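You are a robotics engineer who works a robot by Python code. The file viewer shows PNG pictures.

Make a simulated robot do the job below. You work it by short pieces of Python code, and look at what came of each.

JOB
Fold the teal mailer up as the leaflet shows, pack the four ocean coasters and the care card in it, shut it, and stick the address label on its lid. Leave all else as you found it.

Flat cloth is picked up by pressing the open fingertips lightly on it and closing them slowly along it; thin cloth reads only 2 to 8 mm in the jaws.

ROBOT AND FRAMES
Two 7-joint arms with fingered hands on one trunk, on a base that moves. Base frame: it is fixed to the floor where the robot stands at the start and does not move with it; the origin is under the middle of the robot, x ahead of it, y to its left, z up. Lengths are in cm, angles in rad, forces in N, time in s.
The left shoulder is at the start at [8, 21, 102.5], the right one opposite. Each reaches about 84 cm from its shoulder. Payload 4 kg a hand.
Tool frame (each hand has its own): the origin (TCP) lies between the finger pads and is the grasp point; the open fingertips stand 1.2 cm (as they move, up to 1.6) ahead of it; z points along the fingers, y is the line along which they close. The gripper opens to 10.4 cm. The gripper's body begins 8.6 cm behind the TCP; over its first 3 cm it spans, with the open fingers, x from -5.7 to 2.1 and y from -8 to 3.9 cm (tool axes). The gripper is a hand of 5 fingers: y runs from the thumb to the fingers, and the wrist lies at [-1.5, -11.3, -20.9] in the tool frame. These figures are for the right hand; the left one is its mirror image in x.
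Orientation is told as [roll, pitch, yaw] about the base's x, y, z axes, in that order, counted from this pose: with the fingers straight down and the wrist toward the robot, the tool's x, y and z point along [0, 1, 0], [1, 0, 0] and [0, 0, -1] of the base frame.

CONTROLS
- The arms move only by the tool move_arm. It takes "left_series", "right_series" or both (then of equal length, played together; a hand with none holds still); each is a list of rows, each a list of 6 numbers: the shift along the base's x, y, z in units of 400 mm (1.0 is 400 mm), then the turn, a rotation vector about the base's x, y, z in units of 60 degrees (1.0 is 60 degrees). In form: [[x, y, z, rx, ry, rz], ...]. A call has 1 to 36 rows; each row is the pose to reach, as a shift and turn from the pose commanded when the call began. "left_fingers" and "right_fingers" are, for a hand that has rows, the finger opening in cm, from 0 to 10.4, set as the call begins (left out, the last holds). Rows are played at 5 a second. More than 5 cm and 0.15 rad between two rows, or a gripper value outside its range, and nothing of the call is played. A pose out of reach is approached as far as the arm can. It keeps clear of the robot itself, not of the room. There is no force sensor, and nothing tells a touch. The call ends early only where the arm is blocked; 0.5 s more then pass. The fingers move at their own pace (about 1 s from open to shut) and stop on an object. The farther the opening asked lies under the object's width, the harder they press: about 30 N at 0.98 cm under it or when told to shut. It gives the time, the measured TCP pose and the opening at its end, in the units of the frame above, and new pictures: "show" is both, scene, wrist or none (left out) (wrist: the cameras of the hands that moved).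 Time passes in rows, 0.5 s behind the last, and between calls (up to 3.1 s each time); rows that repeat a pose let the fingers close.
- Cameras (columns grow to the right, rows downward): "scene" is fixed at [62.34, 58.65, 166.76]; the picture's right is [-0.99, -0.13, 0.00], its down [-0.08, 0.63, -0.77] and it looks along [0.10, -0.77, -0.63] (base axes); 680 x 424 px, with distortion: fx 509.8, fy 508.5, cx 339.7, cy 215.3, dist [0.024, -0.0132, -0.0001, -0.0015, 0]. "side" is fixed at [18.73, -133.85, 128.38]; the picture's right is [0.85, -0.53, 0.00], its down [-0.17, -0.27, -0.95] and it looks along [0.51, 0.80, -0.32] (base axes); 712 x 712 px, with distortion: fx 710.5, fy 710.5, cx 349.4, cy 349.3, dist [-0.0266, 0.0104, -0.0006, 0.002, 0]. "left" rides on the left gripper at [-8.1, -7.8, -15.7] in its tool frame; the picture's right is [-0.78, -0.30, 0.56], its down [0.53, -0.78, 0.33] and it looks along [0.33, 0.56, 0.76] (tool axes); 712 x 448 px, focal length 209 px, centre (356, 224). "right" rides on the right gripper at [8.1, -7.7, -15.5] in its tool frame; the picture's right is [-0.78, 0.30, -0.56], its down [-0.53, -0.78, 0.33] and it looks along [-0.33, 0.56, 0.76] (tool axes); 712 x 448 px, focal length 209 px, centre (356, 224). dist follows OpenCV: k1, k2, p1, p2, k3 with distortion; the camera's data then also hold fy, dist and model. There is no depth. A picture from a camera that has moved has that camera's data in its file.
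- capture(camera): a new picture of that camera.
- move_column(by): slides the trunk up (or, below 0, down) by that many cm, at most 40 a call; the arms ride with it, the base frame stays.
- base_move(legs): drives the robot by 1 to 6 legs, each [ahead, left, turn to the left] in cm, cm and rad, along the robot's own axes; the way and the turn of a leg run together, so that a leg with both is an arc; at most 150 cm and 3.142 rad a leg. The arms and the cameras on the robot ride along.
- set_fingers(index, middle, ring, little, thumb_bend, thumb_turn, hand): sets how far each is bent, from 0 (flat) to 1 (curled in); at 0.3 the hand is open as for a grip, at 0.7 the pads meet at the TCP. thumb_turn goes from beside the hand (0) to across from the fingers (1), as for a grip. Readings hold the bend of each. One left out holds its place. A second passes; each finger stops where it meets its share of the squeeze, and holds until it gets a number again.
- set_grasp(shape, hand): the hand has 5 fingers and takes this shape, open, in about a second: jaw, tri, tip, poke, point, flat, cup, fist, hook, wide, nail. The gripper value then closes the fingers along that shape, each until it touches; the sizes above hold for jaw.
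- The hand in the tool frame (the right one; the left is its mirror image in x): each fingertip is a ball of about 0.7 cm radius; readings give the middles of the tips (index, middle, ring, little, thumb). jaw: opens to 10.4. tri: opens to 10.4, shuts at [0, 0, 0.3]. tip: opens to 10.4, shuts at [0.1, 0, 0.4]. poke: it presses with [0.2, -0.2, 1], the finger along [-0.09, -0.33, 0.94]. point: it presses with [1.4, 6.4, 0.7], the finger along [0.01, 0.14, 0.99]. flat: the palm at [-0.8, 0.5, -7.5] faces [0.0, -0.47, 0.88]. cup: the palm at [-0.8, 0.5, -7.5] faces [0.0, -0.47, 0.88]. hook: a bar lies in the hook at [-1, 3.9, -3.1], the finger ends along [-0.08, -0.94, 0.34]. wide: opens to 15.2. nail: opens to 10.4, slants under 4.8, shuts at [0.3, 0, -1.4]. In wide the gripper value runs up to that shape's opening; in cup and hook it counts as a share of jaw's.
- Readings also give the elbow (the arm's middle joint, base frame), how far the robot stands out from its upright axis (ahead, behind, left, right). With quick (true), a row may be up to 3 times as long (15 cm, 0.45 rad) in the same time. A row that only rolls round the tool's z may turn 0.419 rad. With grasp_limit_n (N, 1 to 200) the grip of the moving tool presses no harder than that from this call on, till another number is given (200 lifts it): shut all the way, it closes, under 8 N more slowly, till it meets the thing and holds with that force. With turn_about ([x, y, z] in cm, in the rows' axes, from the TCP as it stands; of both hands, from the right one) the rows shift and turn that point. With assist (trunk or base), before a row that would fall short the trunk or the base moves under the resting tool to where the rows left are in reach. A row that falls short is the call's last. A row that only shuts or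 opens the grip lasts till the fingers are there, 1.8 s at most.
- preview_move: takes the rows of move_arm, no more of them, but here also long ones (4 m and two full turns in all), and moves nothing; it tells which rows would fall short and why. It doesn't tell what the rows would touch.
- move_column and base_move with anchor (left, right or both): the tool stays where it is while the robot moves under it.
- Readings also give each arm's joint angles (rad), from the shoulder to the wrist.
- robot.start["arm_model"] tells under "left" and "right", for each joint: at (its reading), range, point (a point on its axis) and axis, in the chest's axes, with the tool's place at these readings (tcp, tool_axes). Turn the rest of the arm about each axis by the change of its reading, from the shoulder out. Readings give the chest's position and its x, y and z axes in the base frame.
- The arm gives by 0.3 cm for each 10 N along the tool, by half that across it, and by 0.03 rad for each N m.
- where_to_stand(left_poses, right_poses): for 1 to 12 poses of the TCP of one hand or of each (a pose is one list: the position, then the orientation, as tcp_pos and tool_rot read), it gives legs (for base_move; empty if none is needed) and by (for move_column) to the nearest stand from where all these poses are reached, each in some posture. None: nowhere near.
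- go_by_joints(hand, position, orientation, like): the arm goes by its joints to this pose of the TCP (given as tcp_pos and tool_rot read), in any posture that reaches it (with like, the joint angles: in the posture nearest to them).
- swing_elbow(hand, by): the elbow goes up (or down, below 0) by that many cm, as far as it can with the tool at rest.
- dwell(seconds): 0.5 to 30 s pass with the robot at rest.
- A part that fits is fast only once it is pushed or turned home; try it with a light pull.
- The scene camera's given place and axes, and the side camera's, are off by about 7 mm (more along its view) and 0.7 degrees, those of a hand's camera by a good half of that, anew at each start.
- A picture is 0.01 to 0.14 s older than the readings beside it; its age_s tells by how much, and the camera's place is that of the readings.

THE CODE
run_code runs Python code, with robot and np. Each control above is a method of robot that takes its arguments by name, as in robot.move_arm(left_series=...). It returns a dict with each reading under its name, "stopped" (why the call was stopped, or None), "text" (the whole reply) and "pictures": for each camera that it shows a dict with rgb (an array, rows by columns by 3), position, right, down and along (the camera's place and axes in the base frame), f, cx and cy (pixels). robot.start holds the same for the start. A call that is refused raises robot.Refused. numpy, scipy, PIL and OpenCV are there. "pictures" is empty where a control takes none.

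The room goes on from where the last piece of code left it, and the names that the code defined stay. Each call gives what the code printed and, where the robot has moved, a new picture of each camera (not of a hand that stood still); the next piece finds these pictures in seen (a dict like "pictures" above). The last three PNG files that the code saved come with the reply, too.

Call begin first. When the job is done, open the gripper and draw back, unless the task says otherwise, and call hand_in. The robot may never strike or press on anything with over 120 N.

Request:
begin()

```text
The code runs in /workdir/runs/start0.
time_s: 0.0
left_tcp_pos: [44.06, 30.03, 99.79]
left_tool_rot: [-0.001, 0.001, -0.001]
left_gripper_width: 10.36
left_shape: jaw
left_bend: [0.3, 0.3, 0.3, 0.3, 0.3, 0.97]
left_fingertips: [[-0.56, 5.77, 0.25], [1.12, 5.92, 0.38], [2.83, 6.02, -0.03], [4.31, 5.75, -1.89], [0.04, -5.93, 0.24]]
left_joint angles: [1.18, 1.571, -0.791, 1.874, 1.398, -1.801, 0.581]
left_elbow: [18.03, 49.27, 101.19]
right_tcp_pos: [35.48, -41.98, 103.88]
right_tool_rot: [0.0, 0.003, -0.001]
right_gripper_width: 10.36
right_shape: jaw
right_bend: [0.3, 0.3, 0.3, 0.3, 0.3, 0.97]
right_fingertips: [[0.54, 5.84, 0.26], [-1.09, 5.93, 0.39], [-2.81, 5.9, -0.02], [-4.26, 5.78, -1.83], [0.06, -5.94, 0.18]]
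right_joint angles: [1.443, 1.503, -0.497, 1.749, 1.51, -2.011, 0.197]
right_elbow: [10.71, -50.66, 98.64]
trunk travel left (down, up): [-40.0, 44.0]
robot x, y, heading: [0.06, -0.21, -0.001]
stands out: [51.5, 27.0, 56.5, 56.6]
chest position: [0.26, 0.06, 102.54]
chest axes: [[1.0, 0.0, -0.0018], [0.0, 1.0, 0.0003], [0.0018, -0.0003, 1.0]]
at 0 s; pictures: scene, right, left, side
```

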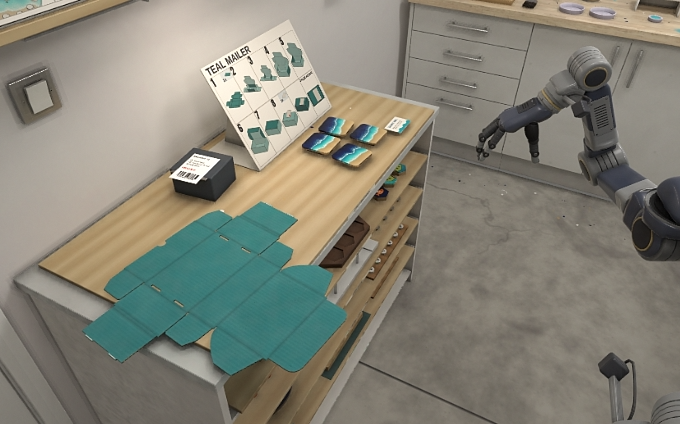

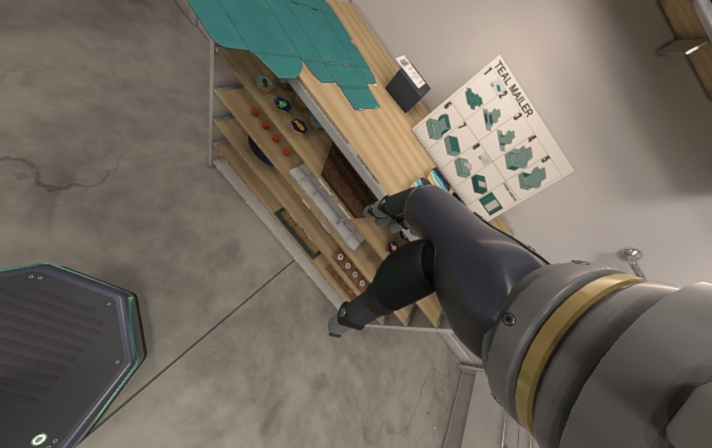

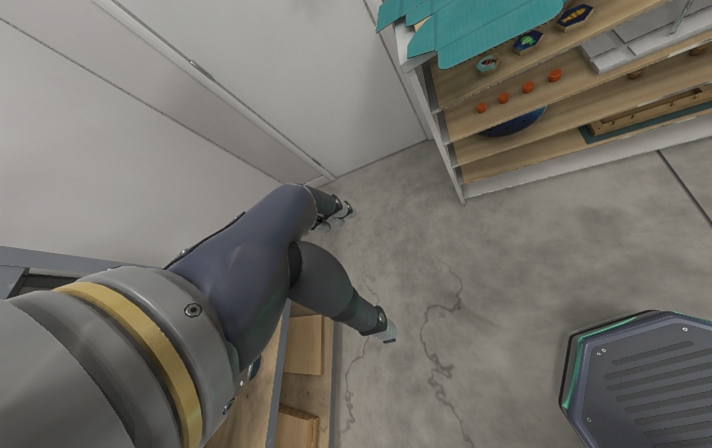

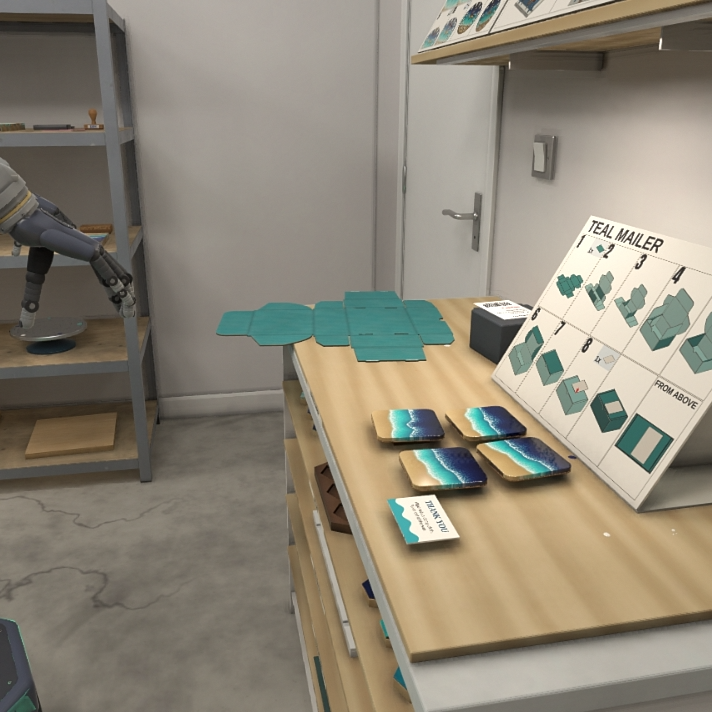

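```python
from PIL import Image
import cv2, os
print(robot.start.keys())
P=robot.start['pictures']
for k,v in P.items():
    print(k,{a:(b if a!='rgb' else b.shape) for a,b in v.items()})
def crop(img,box,s,name):
    im=Image.fromarray(img).crop(box); im=im.resize((int(im.width*s),int(im.height*s)),Image.LANCZOS); im.save(name)
crop(P['side']['rgb'],(480,200,712,520),4,'a.png')
crop(P['scene']['rgb'],(190,10,350,180),6,'b.png')
crop(P['scene']['rgb'],(60,180,370,400),4,'c.png')
print(robot.start['arm_model'])
print(os.listdir('.'))
```

```text
dict_keys(['stopped', 'text', 'time_s', 'left_tcp_pos', 'left_tool_rot', 'left_gripper_width', 'left_shape', 'left_bend', 'left_fingertips', 'left_joint angles', 'left_elbow', 'right_tcp_pos', 'right_tool_rot', 'right_gripper_width', 'right_shape', 'right_bend', 'right_fingertips', 'right_joint angles', 'right_elbow', 'trunk travel left (down, up)', 'robot x, y, heading', 'stands out', 'chest position', 'chest axes', 'pictures', 'arm_model'])
scene {'position': array([ 62.34,  58.65, 166.76]), 'right': array([-0.9921, -0.1253,  0.    ]), 'down': array([-0.0795,  0.6293, -0.7731]), 'along': array([ 0.0969, -0.767 , -0.6343]), 'f': 509.8, 'cx': 339.7, 'cy': 215.3, 'fy': 508.5, 'dist': array([ 0.024 , -0.0132, -0.0001, -0.0015,  0.    ]), 'model': 'radial', 'age_s': 0.062, 'rgb': (424, 680, 3)}
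right {'position': array([ 27.82, -33.83, 119.4 ]), 'right': array([ 0.2956, -0.776 ,  0.5572]), 'down': array([-0.7762, -0.5351, -0.3334]), 'along': array([ 0.5569, -0.334 , -0.7605]), 'f': 209.0, 'cx': 356.0, 'cy': 224.0, 'age_s': 0.038, 'rgb': (448, 712, 3)}
left {'position': array([ 36.19,  21.96, 115.77]), 'right': array([-0.2992, -0.775 , -0.5568]), 'down': array([-0.7775,  0.5362, -0.3285]), 'along': array([ 0.5531,  0.3346, -0.7629]), 'f': 209.0, 'cx': 356.0, 'cy': 224.0, 'age_s': 0.043, 'rgb': (448, 712, 3)}
side {'position': array([  18.73, -133.85,  128.38]), 'right': array([ 0.8456, -0.5338,  0.    ]), 'down': array([-0.1729, -0.274 , -0.9461]), 'along': array([ 0.505,  0.8  , -0.324]), 'f': 710.5, 'cx': 349.4, 'cy': 349.3, 'fy': 710.5, 'dist': array([-0.0266,  0.0104, -0.0006,  0.002 ,  0.    ]), 'model': 'radial', 'age_s': 0.096, 'rgb': (712, 712, 3)}
{'left': {'at': [1.18037, 1.57149, -0.78994, 1.87431, 1.39714, -1.80066, 0.58154], 'range': [[-1.8675, 1.8675], [-1.15192, 2.16421], [-2.56563, 2.56563], [0.03491, 2.56563], [-2.86234, 2.86234], [-2.00713, 2.00713], [-3.00197, 3.00197]], 'point': [[7.8, 21.03, 7.02], [7.82, 21.03, 0.02], [11.24, 29.35, 0.03], [17.92, 49.31, -1.36], [21.72, 42.57, 4.68], [32.16, 31.67, 18.4], [36.38, 31.67, 12.81]], 'axis': [[-0.0018, 0.0003, 1.0], [0.9247, -0.3806, 0.0017], [-0.3806, -0.9247, -0.0012], [0.6524, -0.2676, -0.709], [-0.5116, 0.5346, -0.6726], [-0.438, -0.8358, -0.3312], [-0.6032, 0.0001, 0.7976]], 'slides': [False, False, False, False, False, False, False], 'tcp': [43.54, 30.16, -2.5], 'tool_axes': [[-0.0001, 1.0, -0.0002], [1.0, 0.0001, 0.0018], [0.0018, -0.0002, -1.0]]}, 'right': {'at': [1.44391, 1.50343, -0.49794, 1.74847, 1.50936, -2.01114, 0.19652], 'range': [[-1.8675, 1.8675], [-1.15192, 2.16421], [-2.56563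, 2.56563], [0.03491, 2.56563], [-2.86234, 2.86234], [-2.00713, 2.00713], [-3.00197, 3.00197]], 'point': [[7.8, -20.97, 7.03], [7.82, -20.97, 0.03], [8.95, -29.88, -0.57], [10.65, -50.67, -3.73], [14.55, -47.02, 4.49], [23.73, -43.42, 22.35], [27.95, -43.42, 16.77]], 'axis': [[0.0018, -0.0003, -1.0], [-0.992, -0.1265, -0.0017], [0.1264, -0.9897, -0.0668], [-0.8683, -0.1429, 0.4751], [0.4499, 0.1769, 0.8754], [0.1555, -0.9807, 0.1183], [0.6038, -0.0004, -0.7972]], 'slides': [False, False, False, False, False, False, False], 'tcp': [35.12, -41.93, 1.46], 'tool_axes': [[0.0002, 1.0, -0.0003], [1.0, -0.0002, 0.0024], [0.0024, -0.0003, -1.0]]}}
['now.json', '.link', '.new', 'a.png', '.mark', 'c.png', '.shown', 'printed.txt', 'pics', 'b.png']
at 0 s; pictures: a.png, b.png, c.png
```

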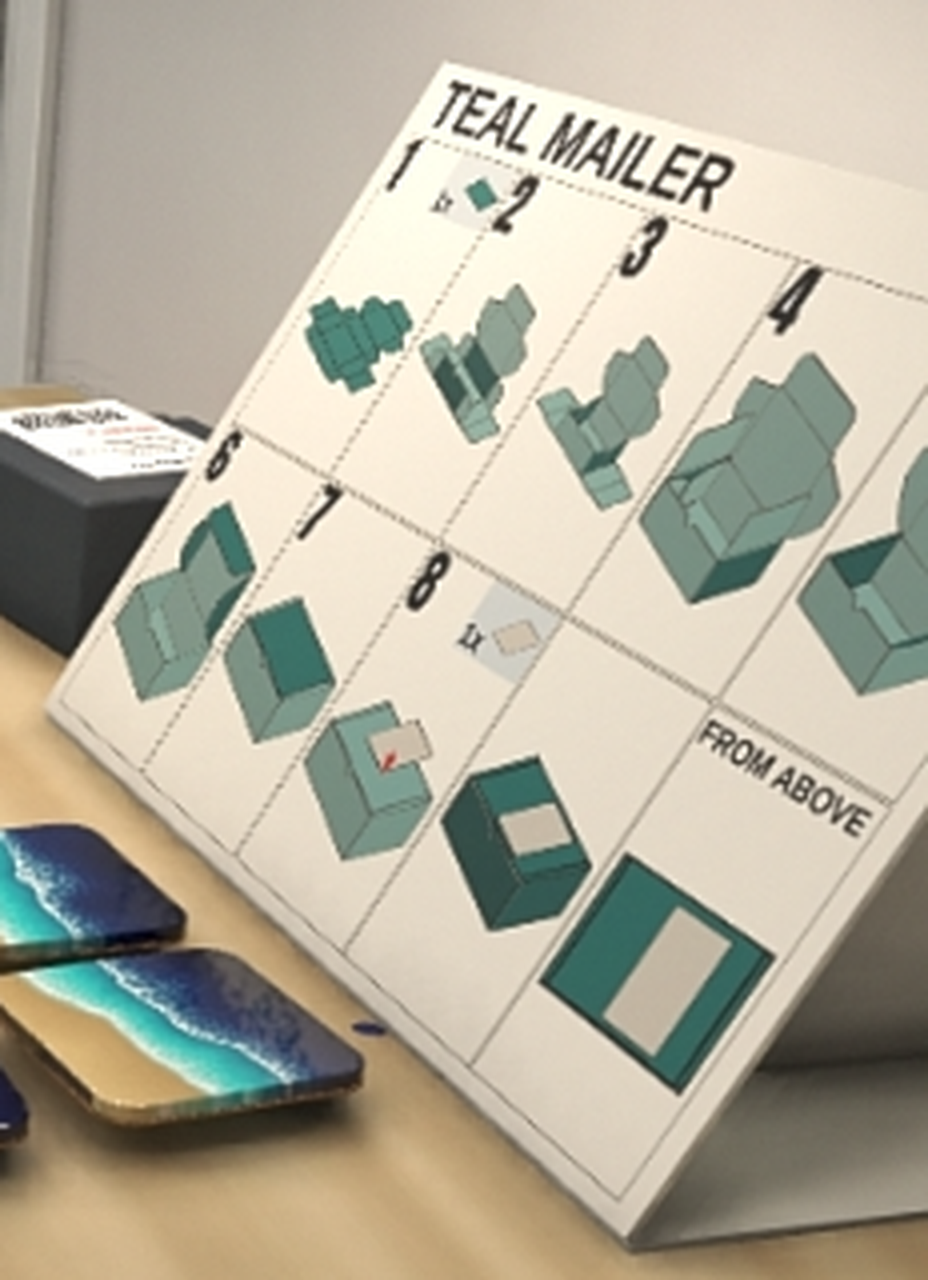

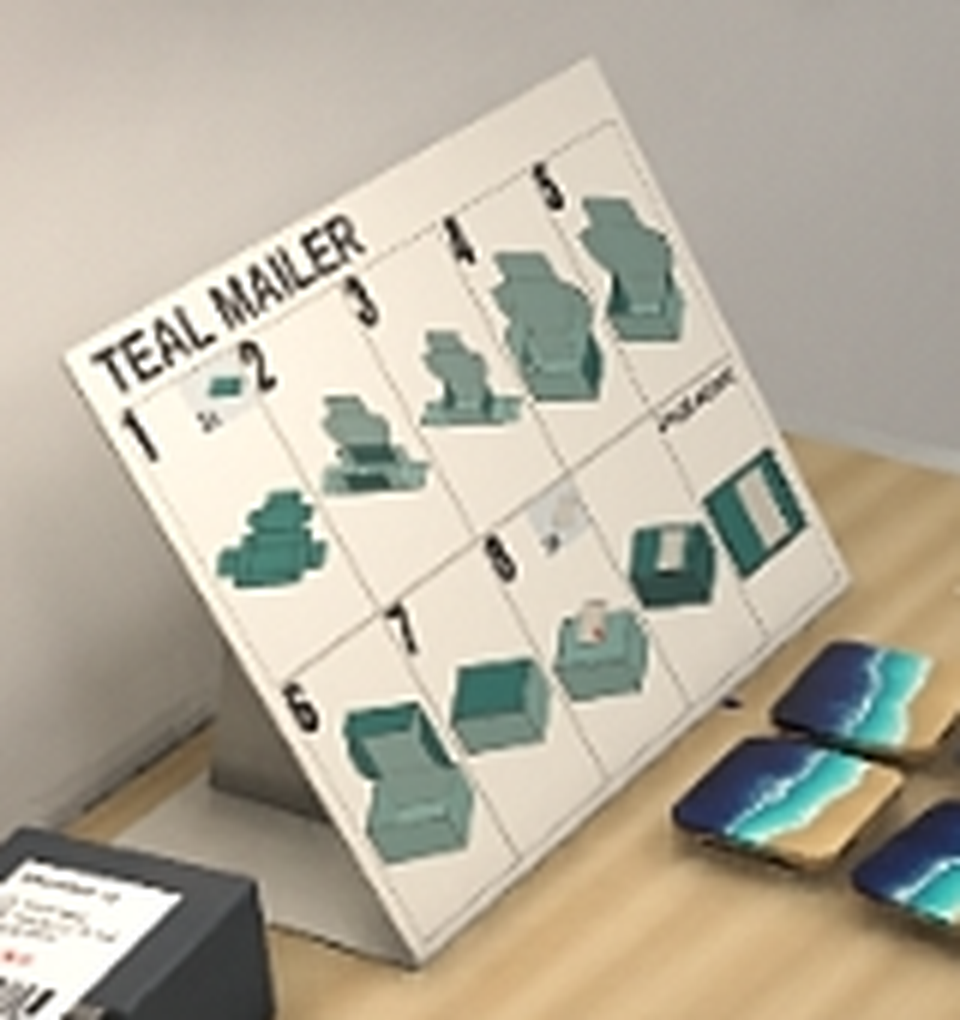

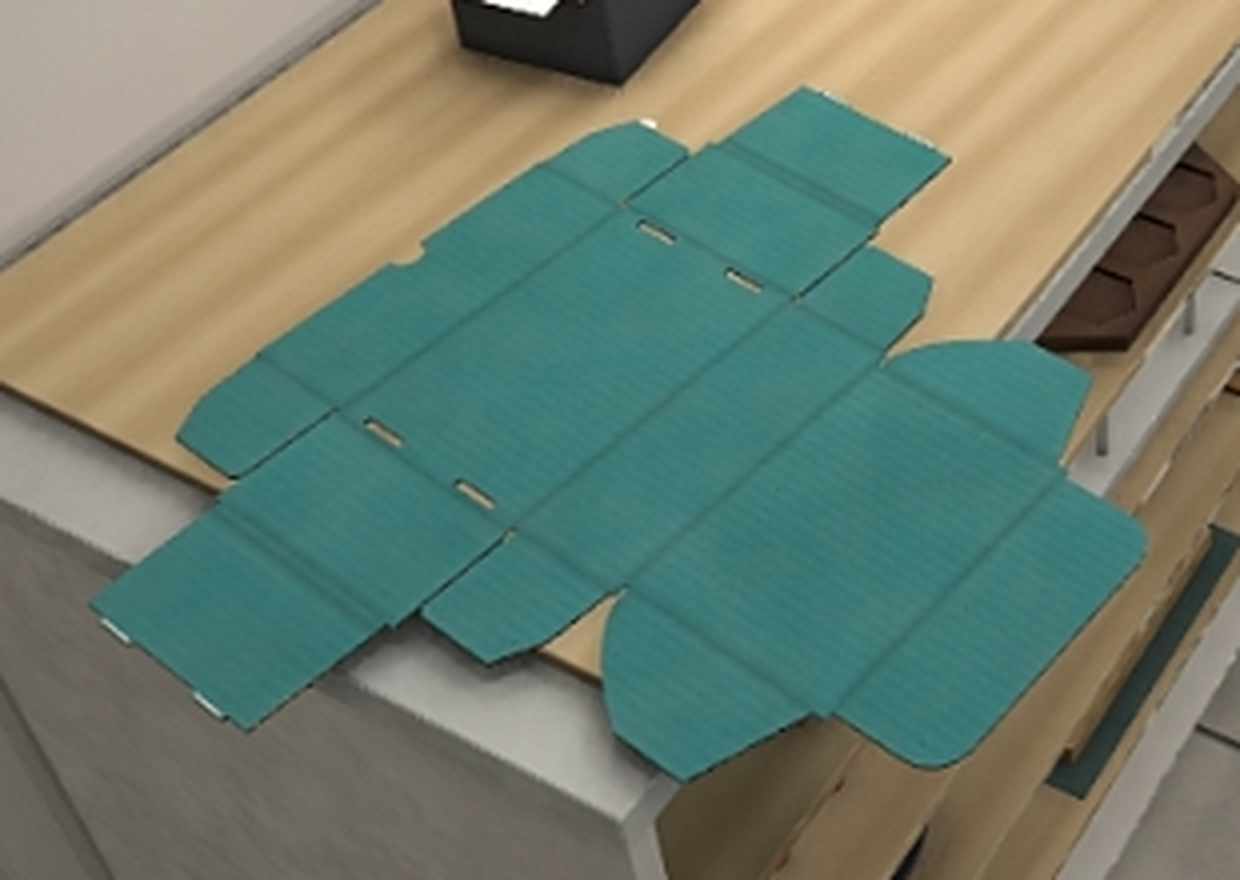

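```python
import time
from scipy.spatial.transform import Rotation as Rot
from scipy.optimize import least_squares
def Kof(c):
    return np.array([[c['f'],0,c['cx']],[0,c.get('fy',c['f']),c['cy']],[0,0,1.]])
def Rof(c): return np.array([c['right'],c['down'],c['along']],float)
def ray(c,uv):
    p=np.array(uv,float).reshape(-1,1,2)
    d=c.get('dist',None)
    n=cv2.undistortPoints(p,Kof(c),None if d is None else np.array(d,float)).reshape(-1,2)
    v=np.c_[n,np.ones(len(n))]@Rof(c)
    v/=np.linalg.norm(v,axis=1,keepdims=True)
    return v[0] if np.ndim(uv)==1 else v
def proj(c,X):
    X=np.array(X,float); one=X.ndim==1; X=X.reshape(-1,3)
    q=(X-c['position'])@Rof(c).T
    d=c.get('dist',None)
    uv=cv2.projectPoints(q,np.zeros(3),np.zeros(3),Kof(c),np.zeros(5) if d is None else np.array(d,float))[0].reshape(-1,2)
    return uv[0] if one else uv
def onz(c,uv,z):
    v=ray(c,uv); o=np.array(c['position'])
    if v.ndim==1: return o+v*(z-o[2])/v[2]
    return o+v*((z-o[2])/v[:,2])[:,None]
def tri(obs):
    A=np.zeros((3,3));b=np.zeros(3)
    for c,uv in obs:
        v=ray(c,uv);M=np.eye(3)-np.outer(v,v);A+=M;b+=M@c['position']
    X=np.linalg.solve(A,b)
    return X,[np.round(proj(c,X)-uv,1) for c,uv in obs]
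np.set_printoptions(precision=2,suppress=True,linewidth=160)
from PIL import ImageDraw
def gcrop(img,box,s,name,step=10,pts=None):
    im=Image.fromarray(img).crop(box); im=im.resize((int(im.width*s),int(im.height*s)),Image.BICUBIC)
    d=ImageDraw.Draw(im)
    if step:
      for x in range((box[0]//step+1)*step,box[2],step):
        X=(x-box[0]+.5)*s; d.line([X,0,X,6],fill=(255,255,0)); d.text((X-8,8),str(x),fill=(255,0,0))
      for y in range((box[1]//step+1)*step,box[3],step):
        Y=(y-box[1]+.5)*s; d.line([0,Y,6,Y],fill=(255,255,0)); d.text((8,Y-5),str(y),fill=(255,0,0))
    if pts is not None:
        for p in pts:
            X=(p[0]-box[0]+.5)*s;Y=(p[1]-box[1]+.5)*s; d.ellipse([X-2,Y-2,X+2,Y+2],fill=(255,0,0))
    im.save(name)
gcrop(P['side']['rgb'],(205,270,545,380),4,'a.png',20)
gcrop(P['side']['rgb'],(360,390,590,560),5,'b.png',20)
gcrop(P['scene']['rgb'],(160,100,440,215),5,'c.png',20)
```

```text
at 0 s; pictures: a.png, b.png, c.png
```

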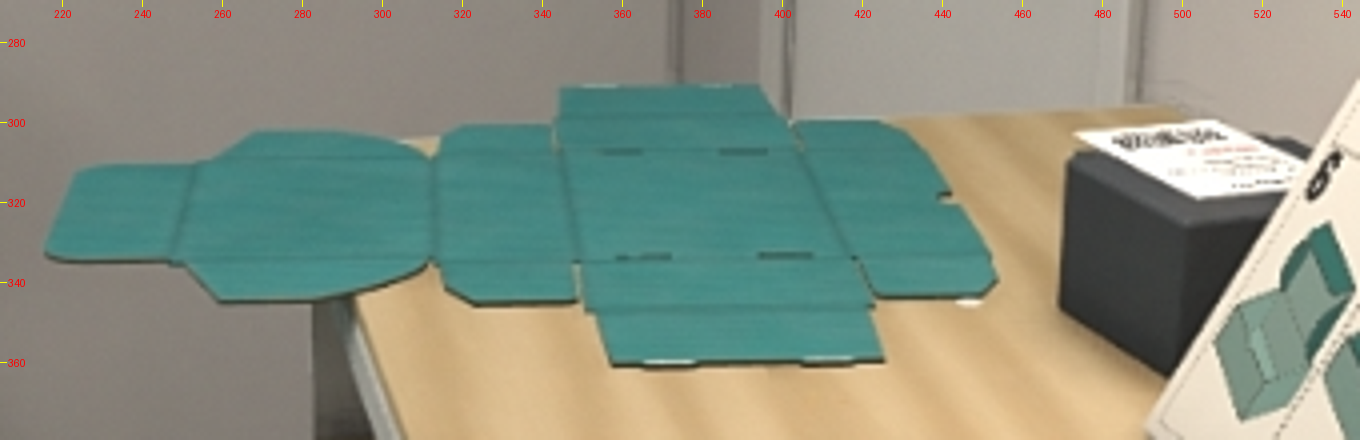

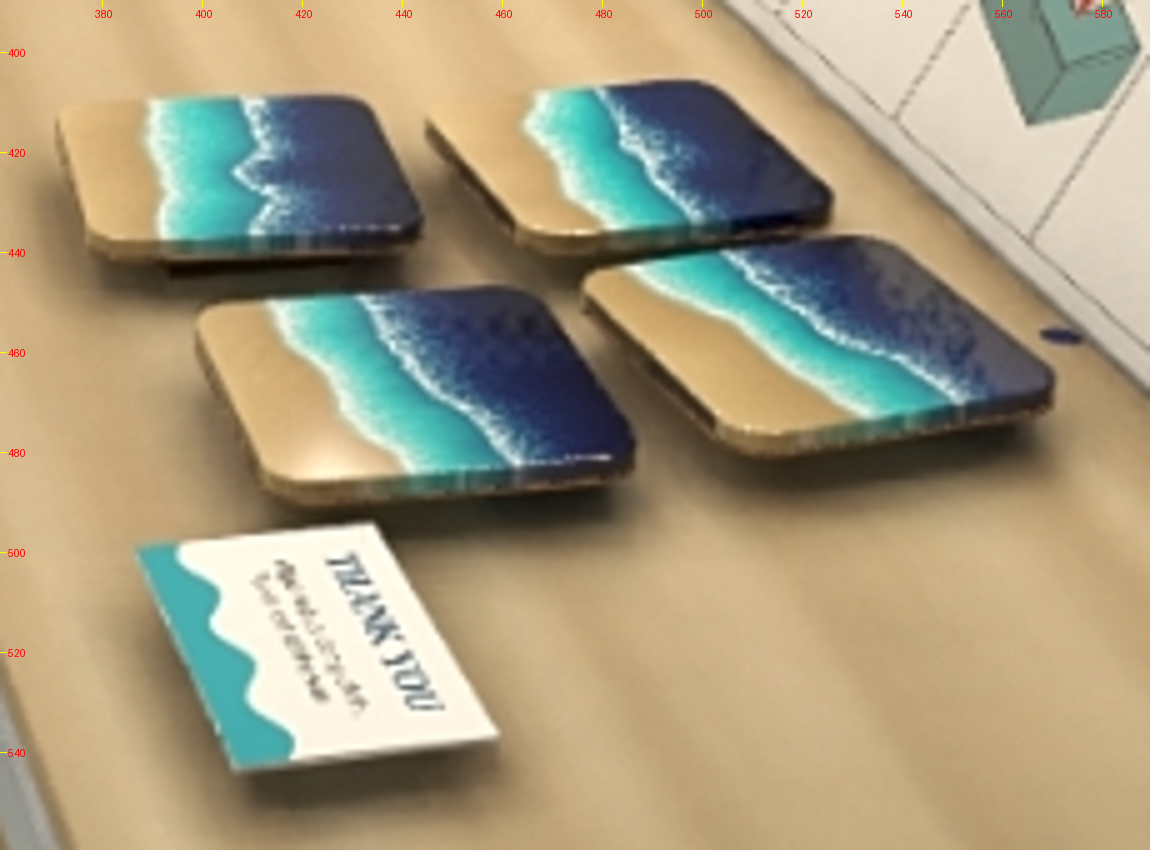

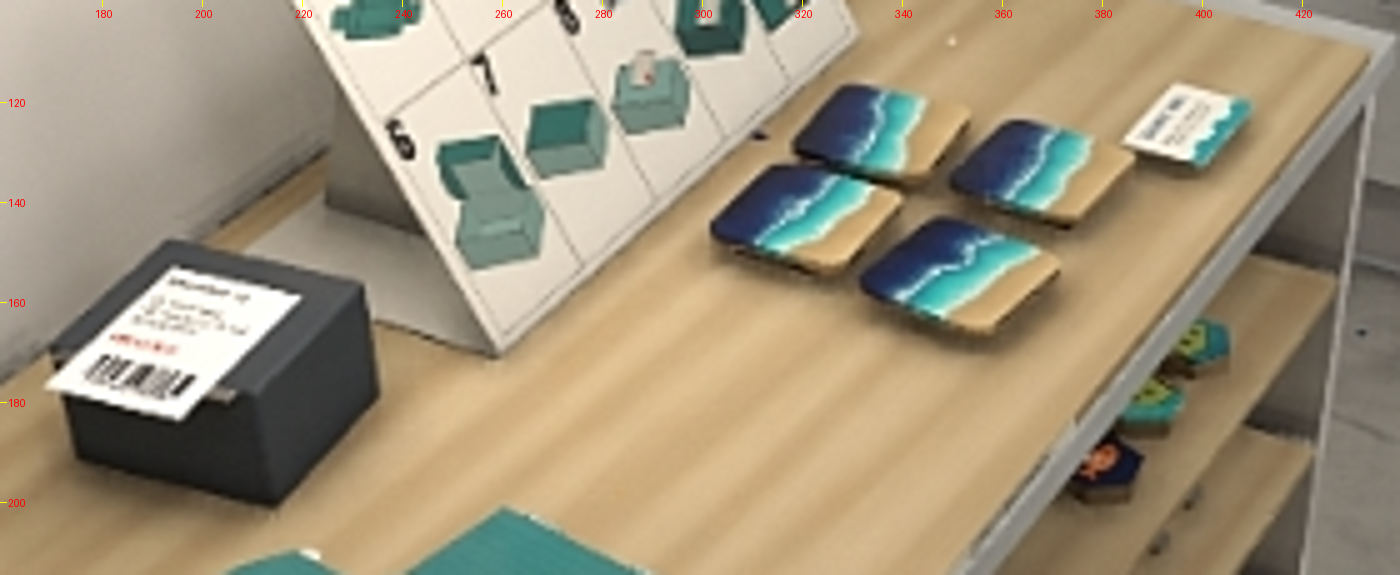

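```python
S=P['scene'];D=P['side']
def sc(x,y): return np.array([60+x/4-.5,180+y/4-.5])
def sd(x,y): return np.array([205+x/4-.5,270+y/4-.5])
pairs={'base far-wall/-y':(sc(624,206),sd(857,258)),'base near/-y':(sc(797,300),sd(579,260)),'base far/+y':(sc(335,410),sd(797,151)),'base near/+y':(sc(511,533),sd(557,152)),
'side-y end far':(sc(803,87),sd(884,358)),'side-y end near':(sc(951,158),sd(611,362)),'side+y far':(sc(90,605),sd(757,85)),'side+y near':(sc(247,730),sd(560,87)),
'lid hinge -y':(sc(884,362),sd(433,260)),'lid hinge +y':(sc(627,588),sd(434,156)),'lid end -y':(sc(1063,468),sd(172,261)),'lid end +y':(sc(826,714),sd(197,162))}
for k,(a,b) in pairs.items(): print(k,*tri([(S,a),(D,b)]))
def sc2(x,y): return np.array([160+x/5-.5,100+y/5-.5])
def sd2(x,y): return np.array([360+x/5-.5,390+y/5-.5])
for k,(a,b) in {'card1':(sc2(1122,147),sd2(374,523)),'card2':(sc2(1178,83),sd2(499,735)),'card3':(sc2(1252,100),sd2(235,770)),'card4':(sc2(1200,166),sd2(136,547)),'spot':(sc2(759,135),sd2(1060,335)),
 'label a':(sc2(47,387),sd(1222,121)),'label b':(sc2(181,419),sd(1075,133)),'label c':(sc2(301,296),sd(1198,197)),'leaf':(sc2(499,357),np.array([491.5,378]))}.items(): print(k,*tri([(S,a),(D,b)]))
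print('table corner', *tri([(S,sc2(1372,48)),(D,np.array([411,657]))]))
```

```text
base far-wall/-y [102.45 -28.15  86.29] [array([2.6, 2.8]), array([ 3.4, -3. ])]
base near/-y [ 90.3  -21.63  86.37] [array([2.6, 2.4]), array([ 3.3, -2.4])]
base far/+y [112.23 -10.13  86.25] [array([3.6, 3.8]), array([ 3.6, -3.3])]
base near/+y [100.31  -3.53  86.18] [array([3.2, 2.9]), array([ 3. , -2.3])]
side-y end far [ 94.58 -40.54  86.38] [array([2.8, 2.9]), array([ 4.4, -3.8])]
side-y end near [ 83.85 -34.84  86.42] [array([3.1, 2.7]), array([ 4.6, -3.3])]
side+y far [118.81   3.22  86.15] [array([3.1, 3.1]), array([ 2.5, -2.4])]
side+y near [108.19   8.94  86.15] [array([3.3, 2.9]), array([ 2.5, -2. ])]
lid hinge -y [ 84.39 -17.6   86.25] [array([2.9, 2.3]), array([ 3.5, -2.2])]
lid hinge +y [93.66 -1.05 86.2 ] [array([2.7, 2.2]), array([ 2.5, -1.7])]
lid end -y [ 73.42 -11.25  86.29] [array([3.6, 2.3]), array([ 4.1, -1.9])]
lid end +y [82.16  4.83 86.18] [array([3.6, 2.5]), array([ 3.3, -1.7])]
card1 [ 65.33 -79.59  87.46] [array([2.5, 2.2]), array([ 7.5, -5.1])]
card2 [ 62.17 -87.7   87.64] [array([2.7, 2.3]), array([ 9.3, -6.3])]
card3 [ 57.18 -85.87  87.67] [array([3.6, 2.6]), array([12. , -7.2])]
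card4 [ 60.31 -77.69  87.53] [array([3.2, 2.3]), array([ 9.2, -5.6])]
spot [ 87.99 -79.74  86.24] [array([2.5, 3.1]), array([ 7. , -6.5])]
label a [116.4  -38.23  93.65] [array([2.1, 3. ]), array([ 2.9, -3.5])]
label b [108.84 -36.3   93.73] [array([2.4, 3.2]), array([ 3.4, -3.7])]
label c [106.28 -47.29  93.81] [array([2.4, 3.4]), array([ 4. , -4.5])]
leaf [ 98.14 -53.68  86.4 ] [array([2.5, 3.1]), array([ 4.8, -4.5])]
table corner [ 49.29 -97.24  86.01] [array([3.6, 2.2]), array([14.8, -8.1])]
at 0 s; pictures: none, as the robot has not moved
```

```python
for n,uv in {'TL back':(38,264.5),'front right':(434,109),'front mid':(375,184),'front mid2':(312,262),'left edge':(210,351),'grey fl':(216,385),'grey bl':(14,279),'back right':(320,82)}.items(): print(n,onz(S,np.array(uv,float),86.0))
def topview(c,z,org,ang,xr,yr,s):
    # picture: up = +u (ang), left = +v
    u=np.array([np.cos(ang),np.sin(ang),0]);v=np.array([-np.sin(ang),np.cos(ang),0])
    us=np.arange(xr[1],xr[0],-1/s);vs=np.arange(yr[1],yr[0],-1/s)
    U,V=np.meshgrid(us,vs,indexing='ij')
    X=np.array([org[0],org[1],z])+U[...,None]*u+V[...,None]*v
    q=(X.reshape(-1,3)-c['position'])@Rof(c).T
    bad=q[:,2]<1
    x=q[:,0]/q[:,2];y=q[:,1]/q[:,2]
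    d=c.get('dist',None)
    if d is not None:
        r2=x*x+y*y;k=1+d[0]*r2+d[1]*r2*r2
        x,y=x*k+2*d[2]*x*y+d[3]*(r2+2*x*x),y*k+d[2]*(r2+2*y*y)+2*d[3]*x*y
        bad|=r2>1.2
    mx=(x*c['f']+c['cx']);my=(y*c.get('fy',c['f'])+c['cy']);mx[bad]=-10
    return cv2.remap(c['rgb'],mx.reshape(U.shape).astype('f4'),my.reshape(U.shape).astype('f4'),cv2.INTER_CUBIC)
def annot(img,xr,yr,s,name,step=10,lines=False):
    im=Image.fromarray(img);d=ImageDraw.Draw(im,'RGBA')
    for a in np.arange(np.ceil(xr[0]/step)*step,xr[1],step):
        Y=(xr[1]-a)*s;d.line([0,Y,im.width if lines else 8,Y],fill=(255,255,0,90 if lines else 255));d.text((10,Y-5),'%g'%a,fill=(255,0,0))
    for a in np.arange(np.ceil(yr[0]/step)*step,yr[1],step):
        X=(yr[1]-a)*s;d.line([X,0,X,im.height if lines else 8],fill=(255,255,0,90 if lines else 255));d.text((X-5,10),'%g'%a,fill=(255,0,0))
    im.save(name)
ang=np.radians(-27)
annot(topview(S,86,(0,0),ang,(55,150),(-90,75),8),(55,150),(-90,75),8,'a.png',10,True)
```

```text
TL back [138.81 -13.52  86.  ]
front right [ 50.4  -98.73  86.  ]
front mid [ 66.89 -53.45  86.  ]
front mid2 [ 78.77 -21.78  86.  ]
left edge [93.79  4.04 86.  ]
grey fl [90.42 10.84 86.  ]
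grey bl [141.33  -8.77  86.  ]
back right [  91.48 -114.62   86.  ]
at 0 s; pictures: a.png
```

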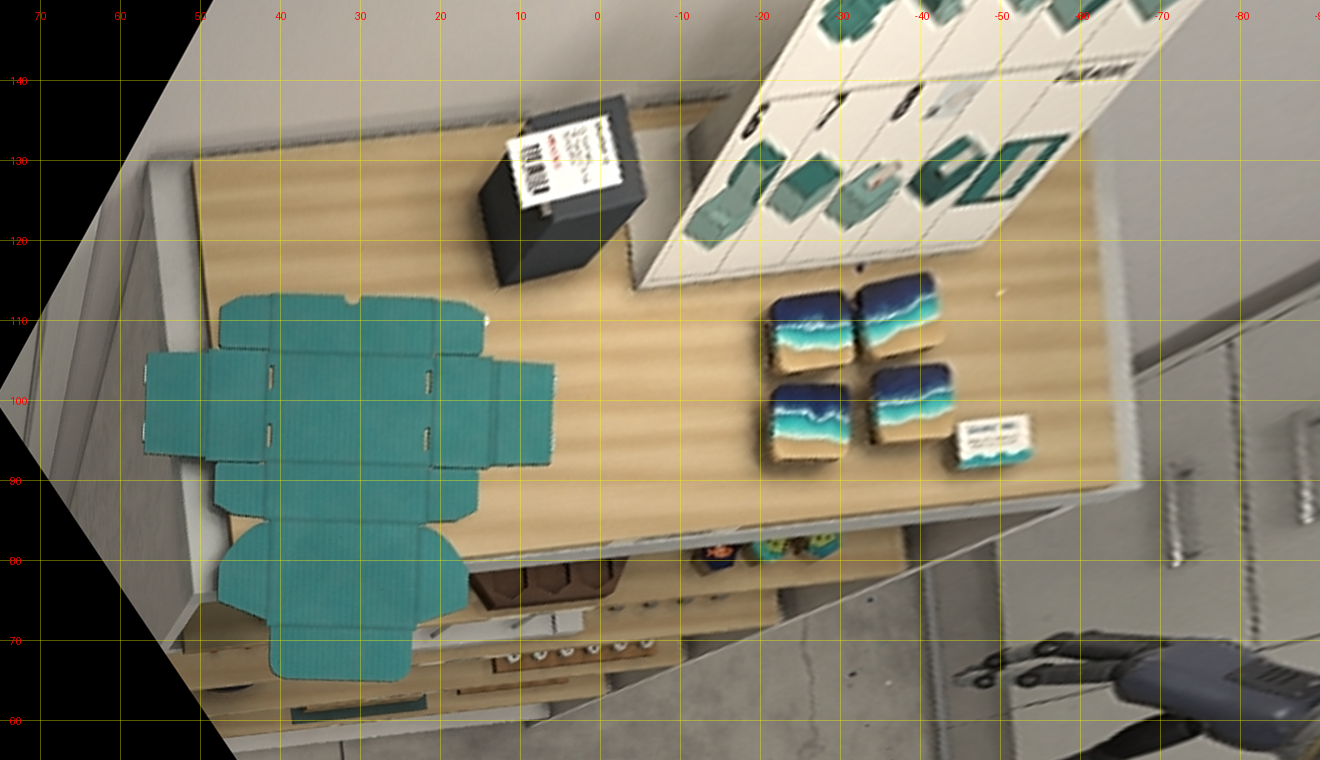

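```python
ANG=np.radians(-20.7)
RT=Rot.from_euler('z',ANG).as_matrix()   # table->base
def T2B(p): return np.array(p,float)@RT.T
def B2T(p): return np.array(p,float)@RT
r=robot.move_column(by=20)
r=robot.base_move(legs=[[0,0,float(ANG)],[36,15,0]])
print(r['text'])
```

```text
time_s: 7.1
left_tcp_pos: [90.96, 14.06, 119.67]
left_tool_rot: [-0.001, 0.005, -0.363]
left_gripper_width: 10.36
left_shape: jaw
left_bend: [0.3, 0.3, 0.3, 0.3, 0.3, 0.97]
left_fingertips: [[-0.56, 5.77, 0.25], [1.12, 5.92, 0.38], [2.83, 6.02, -0.03], [4.31, 5.75, -1.89], [0.04, -5.93, 0.24]]
left_joint angles: [1.178, 1.573, -0.787, 1.871, 1.398, -1.805, 0.581]
left_elbow: [73.54, 41.22, 121.04]
right_tcp_pos: [57.74, -50.34, 123.77]
right_tool_rot: [-0.001, 0.005, -0.361]
right_gripper_width: 10.36
right_shape: jaw
right_bend: [0.3, 0.3, 0.3, 0.3, 0.3, 0.97]
right_fingertips: [[0.54, 5.84, 0.26], [-1.09, 5.93, 0.39], [-2.81, 5.9, -0.02], [-4.26, 5.78, -1.83], [0.06, -5.94, 0.18]]
right_joint angles: [1.442, 1.504, -0.497, 1.747, 1.51, -2.012, 0.197]
right_elbow: [31.39, -49.64, 118.53]
trunk travel left (down, up): [-60.0, 24.0]
robot x, y, heading: [39.12, 1.19, -0.361]
stands out: [51.7, 27.0, 56.5, 56.6]
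chest position: [39.36, 1.34, 122.51]
chest axes: [[0.9357, -0.3529, -0.0027], [0.3529, 0.9357, 0.0], [0.0025, -0.001, 1.0]]
at 7 s; pictures: scene, right, left, side
```

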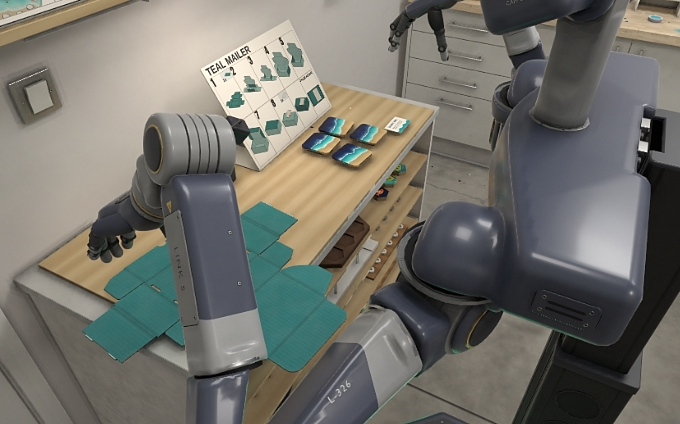

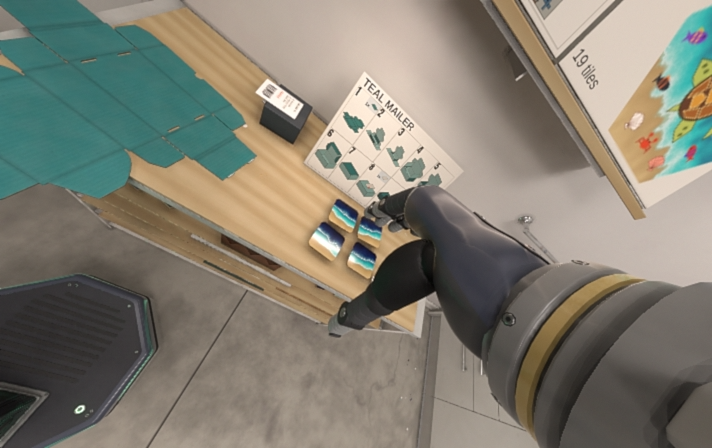

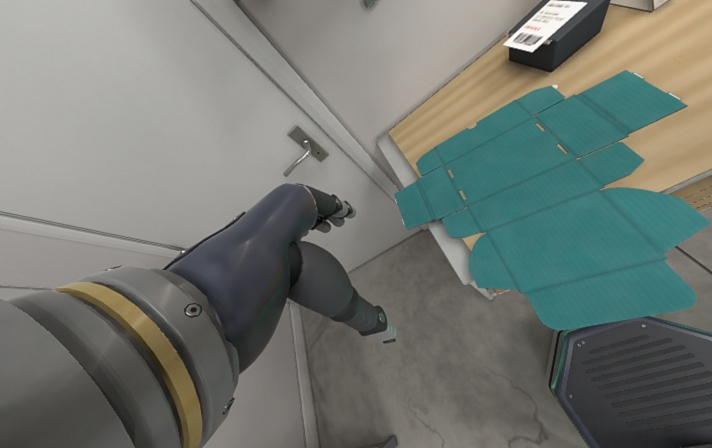

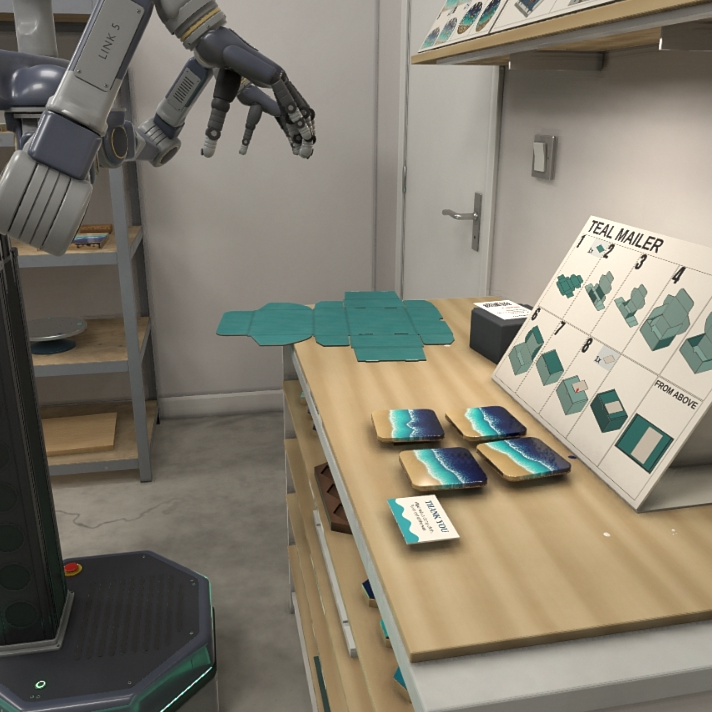

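```python
from scipy.spatial.transform import Slerp
R0=np.array([[0,1,0],[1,0,0],[0,0,-1.]]).T
def rpy2R(a): return Rot.from_euler('xyz',a).as_matrix()@R0
def R2rpy(R): return Rot.from_matrix(R@R0.T).as_euler('xyz')
LAST={}
def note(r):
    LAST.clear();LAST.update(r);return r
note(r)
def meas(h,r=None):
    r=r or LAST
    return B2T(r[h+'_tcp_pos']),RT.T@rpy2R(r[h+'_tool_rot'])
def tips(h,r=None):
    r=r or LAST;p,R=meas(h,r);return p+np.array(r[h+'_fingertips'])@R.T
CMD={h:meas(h) for h in('left','right')}
def sync(h=None):
    for k in ([h] if h else ['left','right']): CMD[k]=meas(k)
def ori(roll=0,pitch=0,yaw=0): return rpy2R(np.radians([roll,pitch,yaw]))  # in table frame
def rot(ax,deg): 
    ax={'u':[1,0,0],'v':[0,1,0],'z':[0,0,1]}[ax] if isinstance(ax,str) else ax
    ax=np.array(ax,float);return Rot.from_rotvec(ax/np.linalg.norm(ax)*np.radians(deg)).as_matrix()
def nsteps(a,b,ds,da):
    return max(1,int(np.ceil(max(np.linalg.norm(np.array(b[0])-a[0])/ds,Rot.from_matrix(b[1]@a[1].T).magnitude()/da)-1e-6)))
def lerp(a,b,t):
    rv=Rot.from_matrix(b[1]@a[1].T).as_rotvec()
    return (np.array(a[0])*(1-t)+np.array(b[0],float)*t,Rot.from_rotvec(rv*t).as_matrix()@a[1])
def rowof(c,p):
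    return list(map(float,np.r_[T2B(np.array(p[0])-c[0])/40,T2B(Rot.from_matrix(p[1]@c[1].T).as_rotvec())/np.radians(60)]))
def expand(way,ds,da):
    hs=list(way);n=max(len(way[h]) for h in hs)
    cur={h:CMD[h] for h in hs};out={h:[] for h in hs}
    for i in range(n):
        tg={}
        for h in hs:
            w=way[h][min(i,len(way[h])-1)]
            tg[h]=(np.array(cur[h][0] if w[0] is None else w[0],float),cur[h][1] if w[1] is None else w[1])
        k=max(nsteps(cur[h],tg[h],ds,da) for h in hs)
        for h in hs:
            out[h]+=[lerp(cur[h],tg[h],(j+1)/k) for j in range(k)];cur[h]=tg[h]
    return out
def go(left=None,right=None,ds=3.,da=.12,lf=None,rf=None,show=None,quiet=False,**kw):
    way={h:(w if isinstance(w,list) else [w]) for h,w in(('left',left),('right',right)) if w is not None}
    out=expand(way,ds,da);n=len(next(iter(out.values())))
    for i in range(0,n,36):
        a={h+'_series':[rowof(CMD[h],p) for p in out[h][i:i+36]] for h in out}
        if i==0:
            if lf is not None:a['left_fingers']=lf
            if rf is not None:a['right_fingers']=rf
        if show and i+36>=n:a['show']=show
        r=note(robot.move_arm(**a,**kw))
        for h in out: CMD[h]=out[h][i:i+36][-1]
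        if r['stopped'] or 'short' in r['text']:
            print('STOP',r['stopped'],[l for l in r['text'].split('\n') if 'short' in l]);
            for h in out: print(h,'aim',CMD[h][0],'is',meas(h)[0]); sync(h)
            raise RuntimeError('stopped')
    if not quiet:
        for h in out:
            p,R=meas(h);print(h,'tcp',p,'err',p-CMD[h][0],'rot err %.1f'%np.degrees(Rot.from_matrix(R@CMD[h][1].T).magnitude()),'w',r[h+'_gripper_width'],'q',r[h+'_joint angles'])
    return r
def prev(left=None,right=None):
    way={h:(w if isinstance(w,list) else [w]) for h,w in(('left',left),('right',right)) if w is not None}
    out=expand(way,1e3,1e3)
    r=robot.preview_move(**{h+'_series':[rowof(CMD[h],p) for p in out[h]] for h in out})
    return r['text']
for h in('left','right'):
    p,R=meas(h);c=seen[h]
    print(h,p,(B2T(c['position'])-p)@R,B2T(Rof(c))@R)
print(prev(right=(np.array([95,-25,105]),ori())))
print(seen['left'].keys())
```

```text
left [ 80.12  45.3  119.67] [ -8.14  -7.78 -15.95] [[-0.78 -0.29  0.56]
 [ 0.53 -0.78  0.33]
 [ 0.34  0.56  0.76]]
right [ 71.81 -26.68 123.77] [  8.07  -7.78 -15.52] [[-0.78  0.3  -0.56]
 [-0.53 -0.78  0.33]
 [-0.33  0.56  0.76]]
every row is in reach
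right fingertips at the last pose, as now bent (base frame): [[85.4, -58.4, 104.8], [84.9, -60.0, 104.7], [84.3, -61.6, 105.1], [83.6, -62.9, 107.0], [74.2, -54.8, 104.8]]
dict_keys(['position', 'right', 'down', 'along', 'f', 'cx', 'cy', 'age_s', 'rgb'])
at 7 s; pictures: scene, side
```

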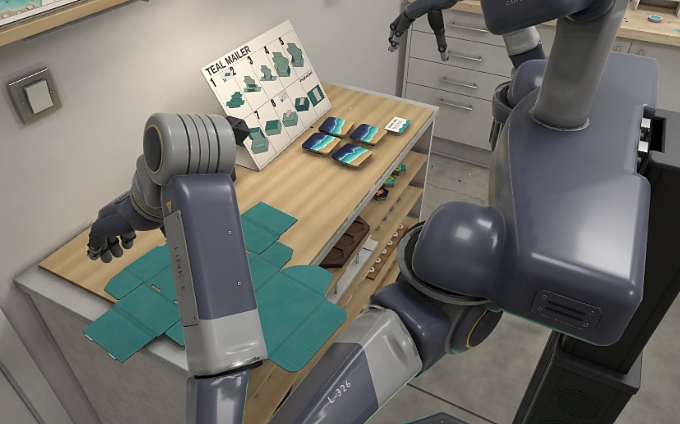

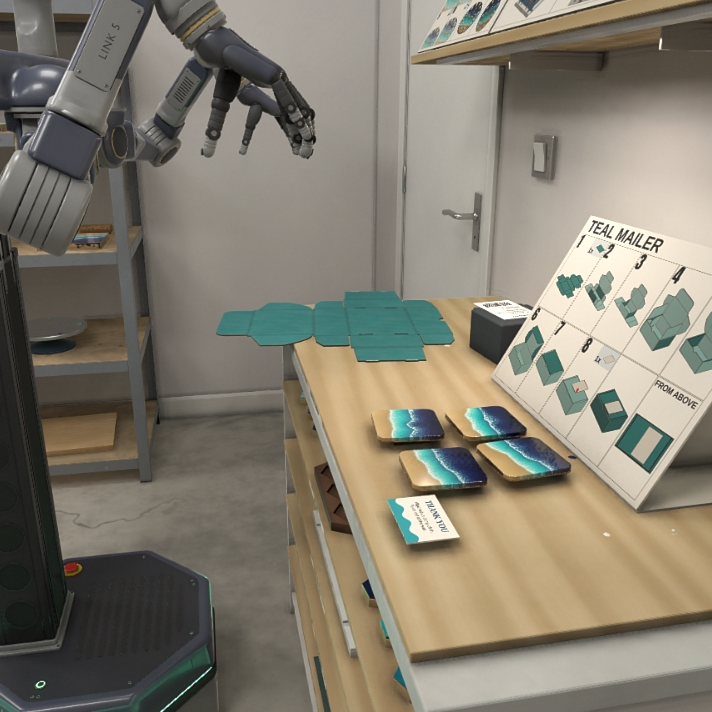

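```python
def tc(c):
    d=dict(c)
    for k in('position','right','down','along'): d[k]=B2T(c[k])
    return d
VIEWS=[]
def keep(pics,tag=''):
    o={}
    for k,c in pics.items():
        d=tc(c);d['name']=k;d['tag']=tag
        if k in('left','right'): d['tcp']=meas(k)
        VIEWS.append(d);o[k]=d
    return o
S0=tc(P['scene']);D0=tc(P['side'])
V1=keep({'left':seen['left'],'right':seen['right']} if 'left' in seen else {},'v1')
print('leaf TL',tri([(S0,np.array([200.5,68.5])),(D0,np.array([591,215.]))]))
print('shelf corner',tri([(V1['right'],np.array([641,217.])),(D0,np.array([412,62.]))]) if V1 else None)
for uv in [(412,62),(560,30),(690,5)]:
    print([onz(D0,np.array(uv,float),z) for z in(133,135,137)])
print([onz(S0,np.array([0,47.]),z) for z in(133,135,137)],[onz(S0,np.array([130,0.]),z) for z in(133,135,137)])
```

```text
leaf TL (array([125.54, -15.23, 112.92]), [array([1.6, 3.7]), array([ 3.2, -5.4])])
shelf corner (array([ 85.31, -47.7 , 135.93]), [array([-49.4,   8.7]), array([ -0.7, -39.2])])
[array([ 88.19, -38.38, 133.  ]), array([ 98.3 ,  -3.66, 135.  ]), array([108.41,  31.06, 137.  ])]
[array([ 87.67, -73.35, 133.  ]), array([ 97.56, -53.77, 135.  ]), array([107.45, -34.19, 137.  ])]
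[array([ 88.1 , -85.55, 133.  ]), array([ 98.17, -71.25, 135.  ]), array([108.24, -56.94, 137.  ])]
[array([129.72,  27.43, 133.  ]), array([124.26,  30.36, 135.  ]), array([118.8 ,  33.29, 137.  ])] [array([129.91,  -2.49, 133.  ]), array([124.44,   2.22, 135.  ]), array([118.97,   6.92, 137.  ])]
at 7 s; pictures: none, as the robot has not moved
```

```python
r=go(right=[(np.array([92,-27,112]),ori()),(np.array([103,-38,100]),ori(0,-5,0))],left=(np.array([95,42,108]),ori()),show='wrist')
V=keep(r['pictures'],'leaf')
def lookplane(c,O,ex,ey,w,h,s):
    a=np.arange(0,w,1/s);b=np.arange(0,h,1/s);A,B=np.meshgrid(a,b)
    X=O+A[...,None]*ex+B[...,None]*ey
    uv=proj(c,X.reshape(-1,3)).reshape(A.shape+(2,)).astype('f4')
    return cv2.remap(c['rgb'],uv[...,0],uv[...,1],cv2.INTER_LANCZOS4)
ey=np.array([110.8,-15.6,86.4])-np.array([125.54,-15.23,112.92]);ey/=np.linalg.norm(ey)
LP=(np.array([125.54,-14.23,112.92]),np.array([0,-1,0.]),ey)
Image.fromarray(lookplane(V['right'],*LP,46,32,28)).save('a.png')
```

```text
left tcp [ 94.71  42.12 108.36] err [-0.29  0.12  0.36] rot err 0.2 w 10.38 q [0.888, 1.417, -1.152, 1.539, 1.049, -1.424, 0.532]
right tcp [102.6  -37.98 100.16] err [-0.4   0.02  0.16] rot err 0.3 w 10.37 q [0.878, 1.356, -0.949, 0.576, 1.257, -1.033, -0.485]
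at 11 s; pictures: scene, right, left, side, a.png
```

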